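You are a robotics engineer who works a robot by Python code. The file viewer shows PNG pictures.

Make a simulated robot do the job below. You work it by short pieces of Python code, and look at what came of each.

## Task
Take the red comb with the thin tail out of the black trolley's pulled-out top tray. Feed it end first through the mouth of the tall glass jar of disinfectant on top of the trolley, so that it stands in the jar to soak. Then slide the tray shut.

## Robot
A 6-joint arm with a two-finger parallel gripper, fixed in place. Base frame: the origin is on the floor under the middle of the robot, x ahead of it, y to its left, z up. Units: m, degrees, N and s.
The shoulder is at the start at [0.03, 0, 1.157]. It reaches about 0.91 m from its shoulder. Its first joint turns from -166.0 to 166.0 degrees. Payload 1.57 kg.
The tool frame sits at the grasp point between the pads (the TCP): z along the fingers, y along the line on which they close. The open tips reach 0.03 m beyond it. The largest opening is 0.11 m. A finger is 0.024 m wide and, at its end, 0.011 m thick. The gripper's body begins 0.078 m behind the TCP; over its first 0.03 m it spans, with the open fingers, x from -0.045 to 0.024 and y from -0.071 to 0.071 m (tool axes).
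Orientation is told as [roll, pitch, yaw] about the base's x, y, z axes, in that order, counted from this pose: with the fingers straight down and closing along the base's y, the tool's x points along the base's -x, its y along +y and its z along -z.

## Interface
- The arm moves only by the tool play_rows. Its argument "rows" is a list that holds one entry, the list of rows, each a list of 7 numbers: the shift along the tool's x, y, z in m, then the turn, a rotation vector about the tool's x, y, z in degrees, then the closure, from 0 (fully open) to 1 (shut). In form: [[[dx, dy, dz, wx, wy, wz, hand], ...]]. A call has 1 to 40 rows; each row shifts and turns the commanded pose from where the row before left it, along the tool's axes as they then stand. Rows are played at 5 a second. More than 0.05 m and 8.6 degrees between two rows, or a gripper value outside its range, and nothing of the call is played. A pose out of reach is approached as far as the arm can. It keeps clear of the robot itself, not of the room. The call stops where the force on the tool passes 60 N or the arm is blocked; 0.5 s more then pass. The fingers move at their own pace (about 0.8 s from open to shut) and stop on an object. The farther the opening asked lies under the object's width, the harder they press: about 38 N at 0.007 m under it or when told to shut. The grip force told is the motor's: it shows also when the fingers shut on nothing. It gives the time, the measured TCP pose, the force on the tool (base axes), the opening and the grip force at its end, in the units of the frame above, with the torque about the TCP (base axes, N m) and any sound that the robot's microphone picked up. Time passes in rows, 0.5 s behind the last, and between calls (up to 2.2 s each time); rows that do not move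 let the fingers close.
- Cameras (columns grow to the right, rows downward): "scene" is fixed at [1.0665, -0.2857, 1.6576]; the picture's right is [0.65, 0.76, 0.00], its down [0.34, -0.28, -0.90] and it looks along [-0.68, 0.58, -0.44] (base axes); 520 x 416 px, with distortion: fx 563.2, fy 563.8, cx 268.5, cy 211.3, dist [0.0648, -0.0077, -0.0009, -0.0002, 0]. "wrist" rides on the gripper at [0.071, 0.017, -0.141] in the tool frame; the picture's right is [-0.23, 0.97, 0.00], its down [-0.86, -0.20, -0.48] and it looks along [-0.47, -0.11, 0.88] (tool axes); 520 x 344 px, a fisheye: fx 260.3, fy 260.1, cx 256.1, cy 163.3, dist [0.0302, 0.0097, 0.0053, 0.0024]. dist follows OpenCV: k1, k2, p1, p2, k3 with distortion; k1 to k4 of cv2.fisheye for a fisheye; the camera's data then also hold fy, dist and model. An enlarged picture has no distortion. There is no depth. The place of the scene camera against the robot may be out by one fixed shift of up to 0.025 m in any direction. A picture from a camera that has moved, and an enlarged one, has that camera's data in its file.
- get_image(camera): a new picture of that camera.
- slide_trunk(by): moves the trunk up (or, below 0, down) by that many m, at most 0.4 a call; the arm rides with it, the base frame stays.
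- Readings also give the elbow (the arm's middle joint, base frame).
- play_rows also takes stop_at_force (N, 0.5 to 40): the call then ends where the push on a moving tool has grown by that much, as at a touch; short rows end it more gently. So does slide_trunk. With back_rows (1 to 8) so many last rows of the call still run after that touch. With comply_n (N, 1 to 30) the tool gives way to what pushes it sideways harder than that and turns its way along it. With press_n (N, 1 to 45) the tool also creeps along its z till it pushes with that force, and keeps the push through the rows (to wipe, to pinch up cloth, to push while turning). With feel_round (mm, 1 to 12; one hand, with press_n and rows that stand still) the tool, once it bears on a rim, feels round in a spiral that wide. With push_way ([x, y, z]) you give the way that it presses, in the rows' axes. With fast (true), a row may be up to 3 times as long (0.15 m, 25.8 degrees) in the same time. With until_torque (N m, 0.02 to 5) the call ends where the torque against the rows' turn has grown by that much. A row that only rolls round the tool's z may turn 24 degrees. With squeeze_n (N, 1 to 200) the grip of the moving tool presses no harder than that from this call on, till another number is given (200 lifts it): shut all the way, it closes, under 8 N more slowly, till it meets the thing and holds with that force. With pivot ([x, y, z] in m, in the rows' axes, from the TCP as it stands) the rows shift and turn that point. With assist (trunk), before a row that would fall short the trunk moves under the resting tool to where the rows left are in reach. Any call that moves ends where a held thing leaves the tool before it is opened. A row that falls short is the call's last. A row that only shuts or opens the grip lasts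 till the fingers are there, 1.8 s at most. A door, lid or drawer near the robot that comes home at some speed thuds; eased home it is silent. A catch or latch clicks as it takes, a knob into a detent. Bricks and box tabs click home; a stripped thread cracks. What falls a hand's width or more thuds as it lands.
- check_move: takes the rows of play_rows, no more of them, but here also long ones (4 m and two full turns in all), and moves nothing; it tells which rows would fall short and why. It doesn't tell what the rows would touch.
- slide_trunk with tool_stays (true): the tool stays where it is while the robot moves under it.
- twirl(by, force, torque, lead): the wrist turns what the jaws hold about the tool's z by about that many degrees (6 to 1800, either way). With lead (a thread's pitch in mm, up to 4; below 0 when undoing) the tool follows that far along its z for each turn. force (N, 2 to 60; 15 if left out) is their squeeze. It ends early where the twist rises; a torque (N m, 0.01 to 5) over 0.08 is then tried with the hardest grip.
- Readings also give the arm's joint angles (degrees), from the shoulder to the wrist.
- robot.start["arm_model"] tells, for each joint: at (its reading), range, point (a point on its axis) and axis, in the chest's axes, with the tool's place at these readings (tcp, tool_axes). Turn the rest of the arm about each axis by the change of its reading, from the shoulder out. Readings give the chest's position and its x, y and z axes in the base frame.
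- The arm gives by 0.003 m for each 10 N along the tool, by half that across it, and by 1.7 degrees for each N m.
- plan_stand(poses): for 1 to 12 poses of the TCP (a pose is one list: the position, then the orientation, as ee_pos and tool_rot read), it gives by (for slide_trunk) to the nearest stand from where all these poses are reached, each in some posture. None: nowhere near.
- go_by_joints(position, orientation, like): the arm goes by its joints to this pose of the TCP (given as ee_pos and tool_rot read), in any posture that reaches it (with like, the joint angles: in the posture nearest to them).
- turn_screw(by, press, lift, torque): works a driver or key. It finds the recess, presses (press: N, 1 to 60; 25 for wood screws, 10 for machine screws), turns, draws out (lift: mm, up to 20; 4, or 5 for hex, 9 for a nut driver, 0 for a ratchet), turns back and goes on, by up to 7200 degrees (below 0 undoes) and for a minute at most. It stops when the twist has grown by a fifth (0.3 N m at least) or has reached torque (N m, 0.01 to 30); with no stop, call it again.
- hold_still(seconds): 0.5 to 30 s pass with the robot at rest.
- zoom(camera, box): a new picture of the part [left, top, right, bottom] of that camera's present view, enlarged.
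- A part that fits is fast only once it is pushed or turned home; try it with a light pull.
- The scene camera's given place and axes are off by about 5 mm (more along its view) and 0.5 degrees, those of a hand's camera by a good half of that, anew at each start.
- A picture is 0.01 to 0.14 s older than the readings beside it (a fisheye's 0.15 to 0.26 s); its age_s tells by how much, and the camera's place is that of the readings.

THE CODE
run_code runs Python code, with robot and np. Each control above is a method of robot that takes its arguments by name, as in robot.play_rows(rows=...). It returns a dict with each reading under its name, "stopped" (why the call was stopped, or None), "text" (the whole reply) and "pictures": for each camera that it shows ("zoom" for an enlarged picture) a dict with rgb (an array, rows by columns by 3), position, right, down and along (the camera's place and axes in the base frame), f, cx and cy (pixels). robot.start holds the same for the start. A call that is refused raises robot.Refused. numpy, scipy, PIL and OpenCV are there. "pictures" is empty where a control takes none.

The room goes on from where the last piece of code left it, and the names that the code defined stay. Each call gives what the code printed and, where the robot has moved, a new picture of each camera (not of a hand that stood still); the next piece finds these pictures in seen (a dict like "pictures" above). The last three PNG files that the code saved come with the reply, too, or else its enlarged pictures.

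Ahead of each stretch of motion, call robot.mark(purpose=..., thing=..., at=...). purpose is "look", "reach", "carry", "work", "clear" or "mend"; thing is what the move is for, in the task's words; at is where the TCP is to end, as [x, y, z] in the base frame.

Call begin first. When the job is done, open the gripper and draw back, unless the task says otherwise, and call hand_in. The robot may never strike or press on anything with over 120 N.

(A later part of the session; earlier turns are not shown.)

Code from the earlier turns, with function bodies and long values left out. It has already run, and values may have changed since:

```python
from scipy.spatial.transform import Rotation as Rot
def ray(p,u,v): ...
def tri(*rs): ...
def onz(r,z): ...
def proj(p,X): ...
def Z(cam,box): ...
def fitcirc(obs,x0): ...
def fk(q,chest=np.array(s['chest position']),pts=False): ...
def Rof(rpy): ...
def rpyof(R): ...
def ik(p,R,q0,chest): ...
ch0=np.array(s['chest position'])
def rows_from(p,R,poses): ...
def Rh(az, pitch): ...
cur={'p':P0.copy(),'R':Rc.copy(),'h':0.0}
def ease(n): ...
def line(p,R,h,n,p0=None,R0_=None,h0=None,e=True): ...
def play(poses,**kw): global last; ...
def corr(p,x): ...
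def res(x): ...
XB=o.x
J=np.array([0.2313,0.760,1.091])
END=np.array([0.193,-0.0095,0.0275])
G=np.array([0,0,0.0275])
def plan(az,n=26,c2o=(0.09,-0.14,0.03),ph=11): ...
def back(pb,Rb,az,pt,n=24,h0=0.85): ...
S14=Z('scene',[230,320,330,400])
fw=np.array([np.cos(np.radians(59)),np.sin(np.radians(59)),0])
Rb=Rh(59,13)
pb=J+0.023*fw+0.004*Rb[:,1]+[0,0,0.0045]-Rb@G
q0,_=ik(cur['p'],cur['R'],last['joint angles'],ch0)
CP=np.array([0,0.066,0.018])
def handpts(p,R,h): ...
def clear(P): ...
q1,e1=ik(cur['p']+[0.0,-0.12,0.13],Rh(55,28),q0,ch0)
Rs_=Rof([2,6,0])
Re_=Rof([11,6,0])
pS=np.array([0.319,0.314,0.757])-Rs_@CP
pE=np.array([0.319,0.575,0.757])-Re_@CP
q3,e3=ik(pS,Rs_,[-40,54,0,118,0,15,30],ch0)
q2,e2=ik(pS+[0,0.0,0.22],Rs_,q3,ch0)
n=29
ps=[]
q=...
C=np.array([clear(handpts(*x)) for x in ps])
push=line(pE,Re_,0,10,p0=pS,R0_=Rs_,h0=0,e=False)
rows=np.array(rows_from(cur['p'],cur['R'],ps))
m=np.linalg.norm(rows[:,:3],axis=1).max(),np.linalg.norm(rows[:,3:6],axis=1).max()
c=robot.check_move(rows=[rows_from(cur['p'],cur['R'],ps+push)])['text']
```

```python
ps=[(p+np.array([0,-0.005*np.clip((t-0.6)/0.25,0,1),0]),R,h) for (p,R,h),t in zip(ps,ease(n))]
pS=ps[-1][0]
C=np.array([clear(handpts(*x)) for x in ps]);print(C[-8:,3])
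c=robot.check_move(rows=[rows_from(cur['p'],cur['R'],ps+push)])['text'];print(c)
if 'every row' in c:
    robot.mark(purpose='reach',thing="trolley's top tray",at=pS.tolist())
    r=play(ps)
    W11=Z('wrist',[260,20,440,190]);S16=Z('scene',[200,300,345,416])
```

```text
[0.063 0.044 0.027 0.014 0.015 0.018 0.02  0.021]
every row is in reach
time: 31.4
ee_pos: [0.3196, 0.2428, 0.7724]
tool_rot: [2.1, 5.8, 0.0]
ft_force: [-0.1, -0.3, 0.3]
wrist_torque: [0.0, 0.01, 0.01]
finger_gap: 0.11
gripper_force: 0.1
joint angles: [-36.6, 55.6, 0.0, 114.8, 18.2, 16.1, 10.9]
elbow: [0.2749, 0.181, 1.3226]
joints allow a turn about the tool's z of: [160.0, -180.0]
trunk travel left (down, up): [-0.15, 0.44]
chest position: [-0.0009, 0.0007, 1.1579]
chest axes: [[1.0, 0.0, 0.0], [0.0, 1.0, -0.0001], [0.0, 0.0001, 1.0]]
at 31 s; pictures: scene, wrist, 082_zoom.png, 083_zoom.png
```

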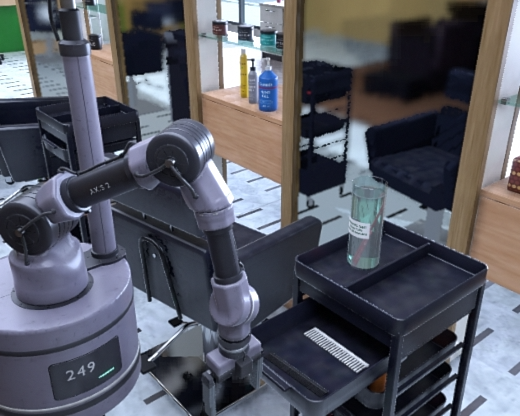

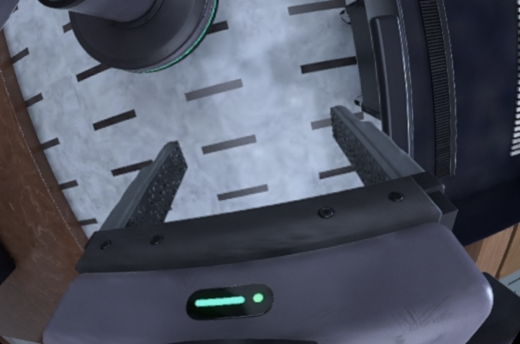

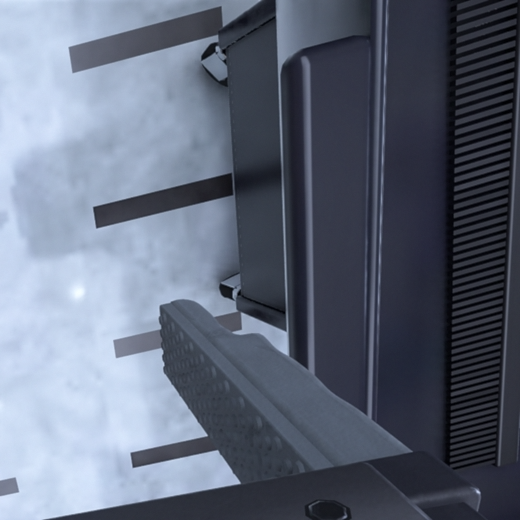

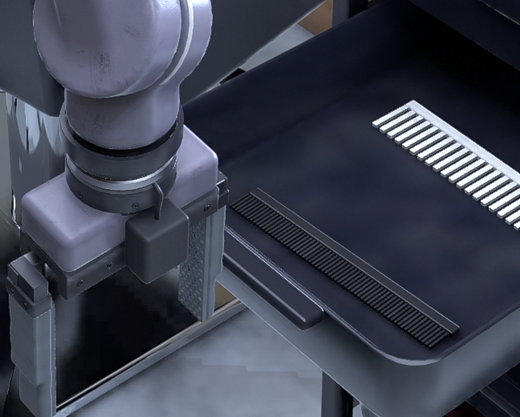

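```python
print('handle corner',tri(ray(corr(W11,XB),303,56),ray(corr(S14,XB),86,197)))
REF=Z('scene',[280,160,500,336])
pM=np.array([0.319,0.525,0.756])-Re_@CP
ps=line(pM,Re_,0,20)
robot.mark(purpose='work',thing="trolley's top tray",at=pE.tolist())
r=play(ps)
W11=Z('wrist',[280,20,500,220]);S16=Z('scene',[270,250,470,410])
```

```text
handle corner (array([0.2517, 0.3348, 0.766 ]), [np.float64(0.00038622910383645693), np.float64(0.00038622910383634006)])
time: 35.7
ee_pos: [0.3197, 0.4575, 0.7606]
tool_rot: [11.0, 6.1, 0.3]
ft_force: [-1.3, -0.8, -0.3]
wrist_torque: [-0.05, 0.0, 0.06]
finger_gap: 0.1097
gripper_force: 0.0
joint angles: [-52.5, 67.3, 0.0, 83.3, 18.3, 31.0, 21.7]
elbow: [0.2331, 0.2617, 1.2555]
joints allow a turn about the tool's z of: [150.0, -190.0]
trunk travel left (down, up): [-0.15, 0.44]
chest position: [-0.001, 0.0006, 1.1579]
chest axes: [[1.0, 0.0, 0.0001], [0.0, 1.0, 0.0], [-0.0001, 0.0, 1.0]]
at 36 s; pictures: scene, wrist, 085_zoom.png, 087_zoom.png, 088_zoom.png
```

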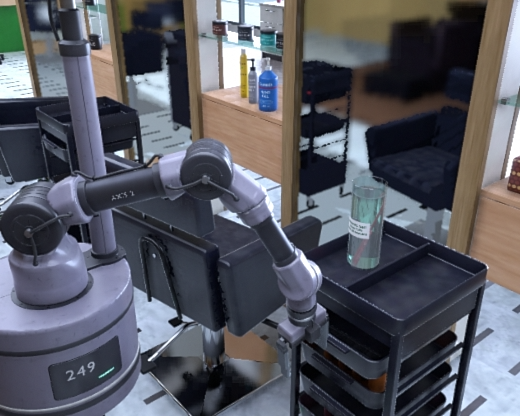

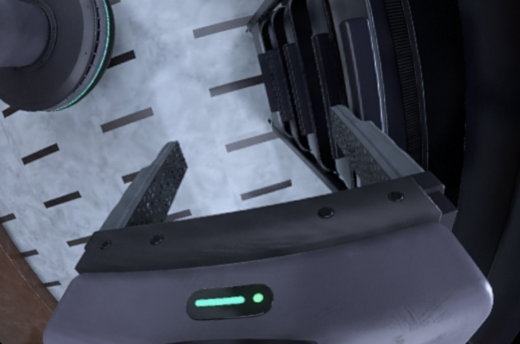

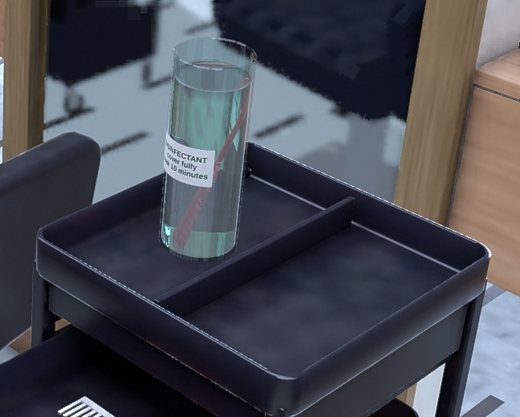

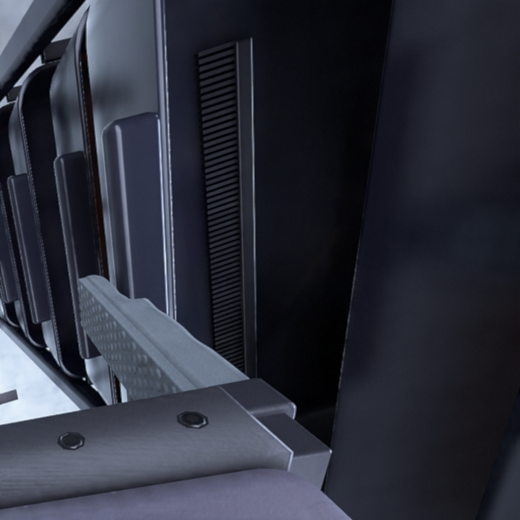

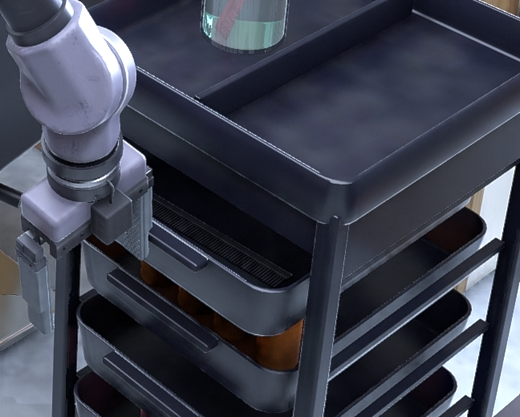

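```python
def onx(r,x):
    o,d=r;return o+d*(x-o[0])/d[0]
Sc=corr(S16,XB)
for nm,uv in {'top':(192,267),'2nd':(204,349)}.items(): print(nm,onx(ray(Sc,*uv),0.3875))
for nm,uv in {'2nd':(109,275),'3rd':(103,357)}.items(): print(nm,onx(ray(Sc,*uv),0.2517))
print(tri(ray(Sc,109,275),ray(corr(W11,XB),60,158)),tri(ray(Sc,103,357),ray(corr(W11,XB),11,178)))
for dy in (0,0.04,0.05,0.06):
    print(dy,[ (cur['p']+[0,dy,0]+Re_@np.array(v)).round(3) for v in ([0,0.073,-0.06],[0,0.071,-0.09],[0,0.056,-0.11])])
```

```text
top [0.3875 0.5218 0.7686]
2nd [0.3875 0.5492 0.6539]
2nd [0.2517 0.5548 0.6524]
3rd [0.2517 0.5519 0.5438]
(array([0.2505, 0.5557, 0.651 ]), [np.float64(0.0003435937935733389), np.float64(0.00034359379357349587)]) (array([0.2498, 0.5541, 0.5412]), [np.float64(0.00024314037479142257), np.float64(0.0002431403747912506)])
0 [array([0.327, 0.517, 0.833]), array([0.33 , 0.509, 0.862]), array([0.332, 0.491, 0.879])]
0.04 [array([0.327, 0.557, 0.833]), array([0.33 , 0.549, 0.862]), array([0.332, 0.531, 0.879])]
0.05 [array([0.327, 0.567, 0.833]), array([0.33 , 0.559, 0.862]), array([0.332, 0.541, 0.879])]
0.06 [array([0.327, 0.577, 0.833]), array([0.33 , 0.569, 0.862]), array([0.332, 0.551, 0.879])]
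at 36 s; pictures: none, as the robot has not moved
```

```python
robot.mark(purpose='work',thing="trolley's top tray",at=(cur['p']+[0,0.029,0]).tolist())
r=play(line(cur['p']+[0,0.04,0],Re_,0,16,e=False),stop_at_force=7)
W12=Z('wrist',[280,20,500,220]);S17=Z('scene',[270,250,470,410])
```

```text
time: 38.9
ee_pos: [0.3197, 0.4828, 0.7611]
tool_rot: [11.0, 6.1, 0.2]
ft_force: [-0.4, -3.5, -0.7]
wrist_torque: [0.0, 0.01, -0.04]
finger_gap: 0.1095
gripper_force: 0.1
joint angles: [-54.2, 69.6, 0.0, 77.1, 14.4, 34.7, 25.9]
elbow: [0.2268, 0.2693, 1.2428]
joints allow a turn about the tool's z of: [140.0, -200.0]
trunk travel left (down, up): [-0.15, 0.44]
chest position: [-0.0008, 0.0005, 1.1579]
chest axes: [[1.0, 0.0, -0.0001], [0.0, 1.0, 0.0001], [0.0001, -0.0001, 1.0]]
heard: thud
stopped in row 13: the force on the tool changed by as much as was asked; the commanded pose now lies on the row's line, as far along as the tool got
at 39 s; pictures: scene, wrist, 091_zoom.png, 092_zoom.png
```

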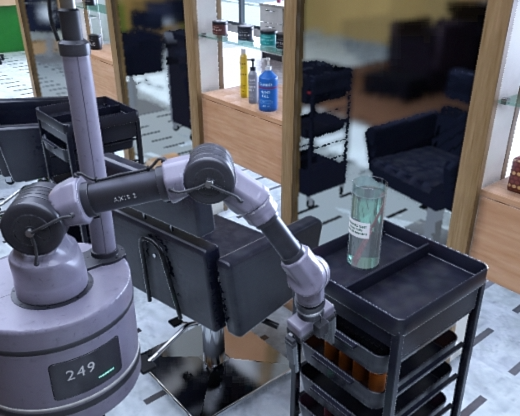

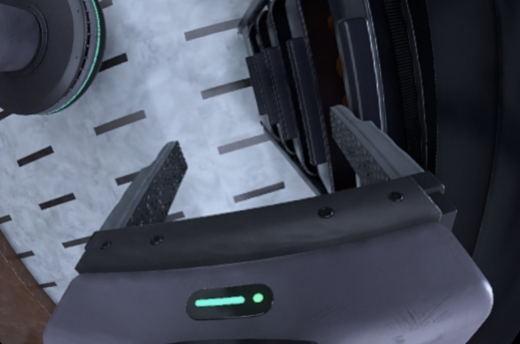

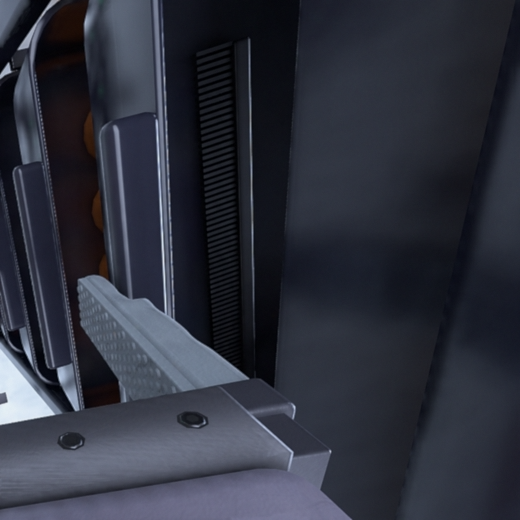

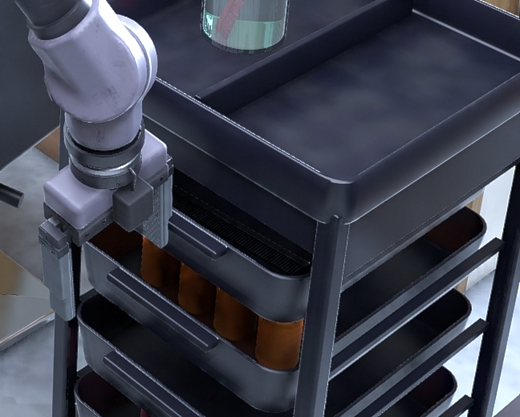

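```python
Sc=corr(S17,XB)
a,b=onx(ray(Sc,212,255),0.3875),onx(ray(Sc,204,349),0.3875);print(a,b)
if abs(a[1]-b[1])<0.006:
    pF=np.array([0.31,0.37,0.89])
    p0=cur['p'];ps=[((1-t)**2*p0+2*t*(1-t)*(p0+[0,-0.08,0.015])+t*t*pF,cur['R'],0) for t in ease(9)]
    c=robot.check_move(rows=[rows_from(cur['p'],cur['R'],ps)])['text'];print(c)
    if 'every row' in c:
        robot.mark(purpose='clear',thing="trolley's top tray",at=pF.tolist())
        r=play(ps)
        S18=Z('scene',[270,250,470,410]);S19=Z('scene',[290,160,450,288])
```

```text
[0.3875 0.5488 0.768 ] [0.3875 0.5492 0.6539]
every row is in reach
time: 41.0
ee_pos: [0.3107, 0.3719, 0.89]
tool_rot: [11.2, 6.2, 0.2]
ft_force: [-0.5, 0.5, -0.3]
wrist_torque: [-0.01, -0.01, -0.01]
finger_gap: 0.1101
gripper_force: 0.1
joint angles: [-46.8, 42.5, 0.0, 108.3, 18.4, 32.0, 15.6]
elbow: [0.2072, 0.1892, 1.3854]
joints allow a turn about the tool's z of: [150.0, -190.0]
trunk travel left (down, up): [-0.15, 0.44]
chest position: [-0.0009, 0.0006, 1.1579]
chest axes: [[1.0, 0.0, 0.0], [0.0, 1.0, 0.0], [0.0, 0.0, 1.0]]
at 41 s; pictures: scene, wrist, 096_zoom.png, 097_zoom.png
```

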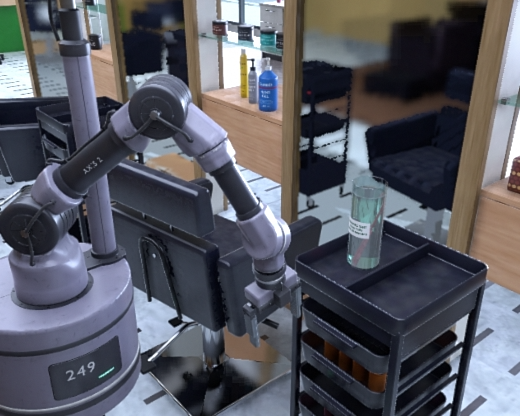

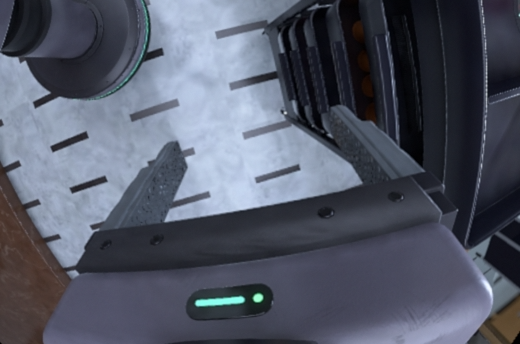

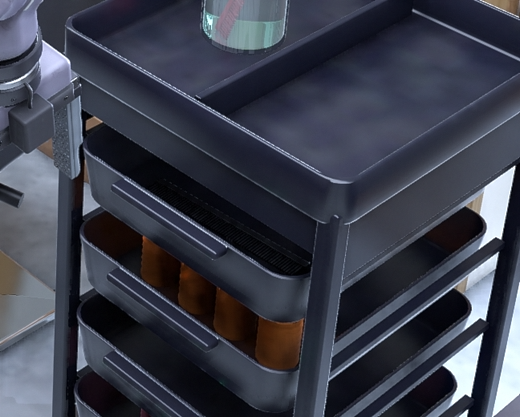

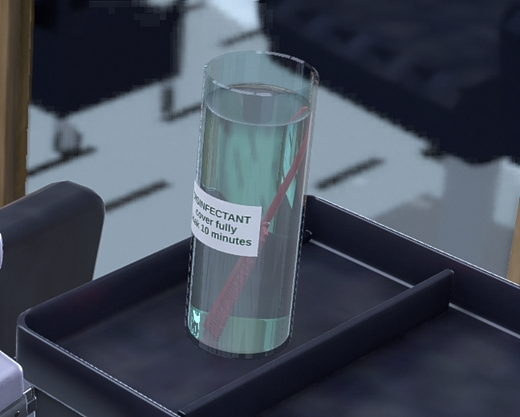

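Request:
hand_in()

```text
Handed in.
```

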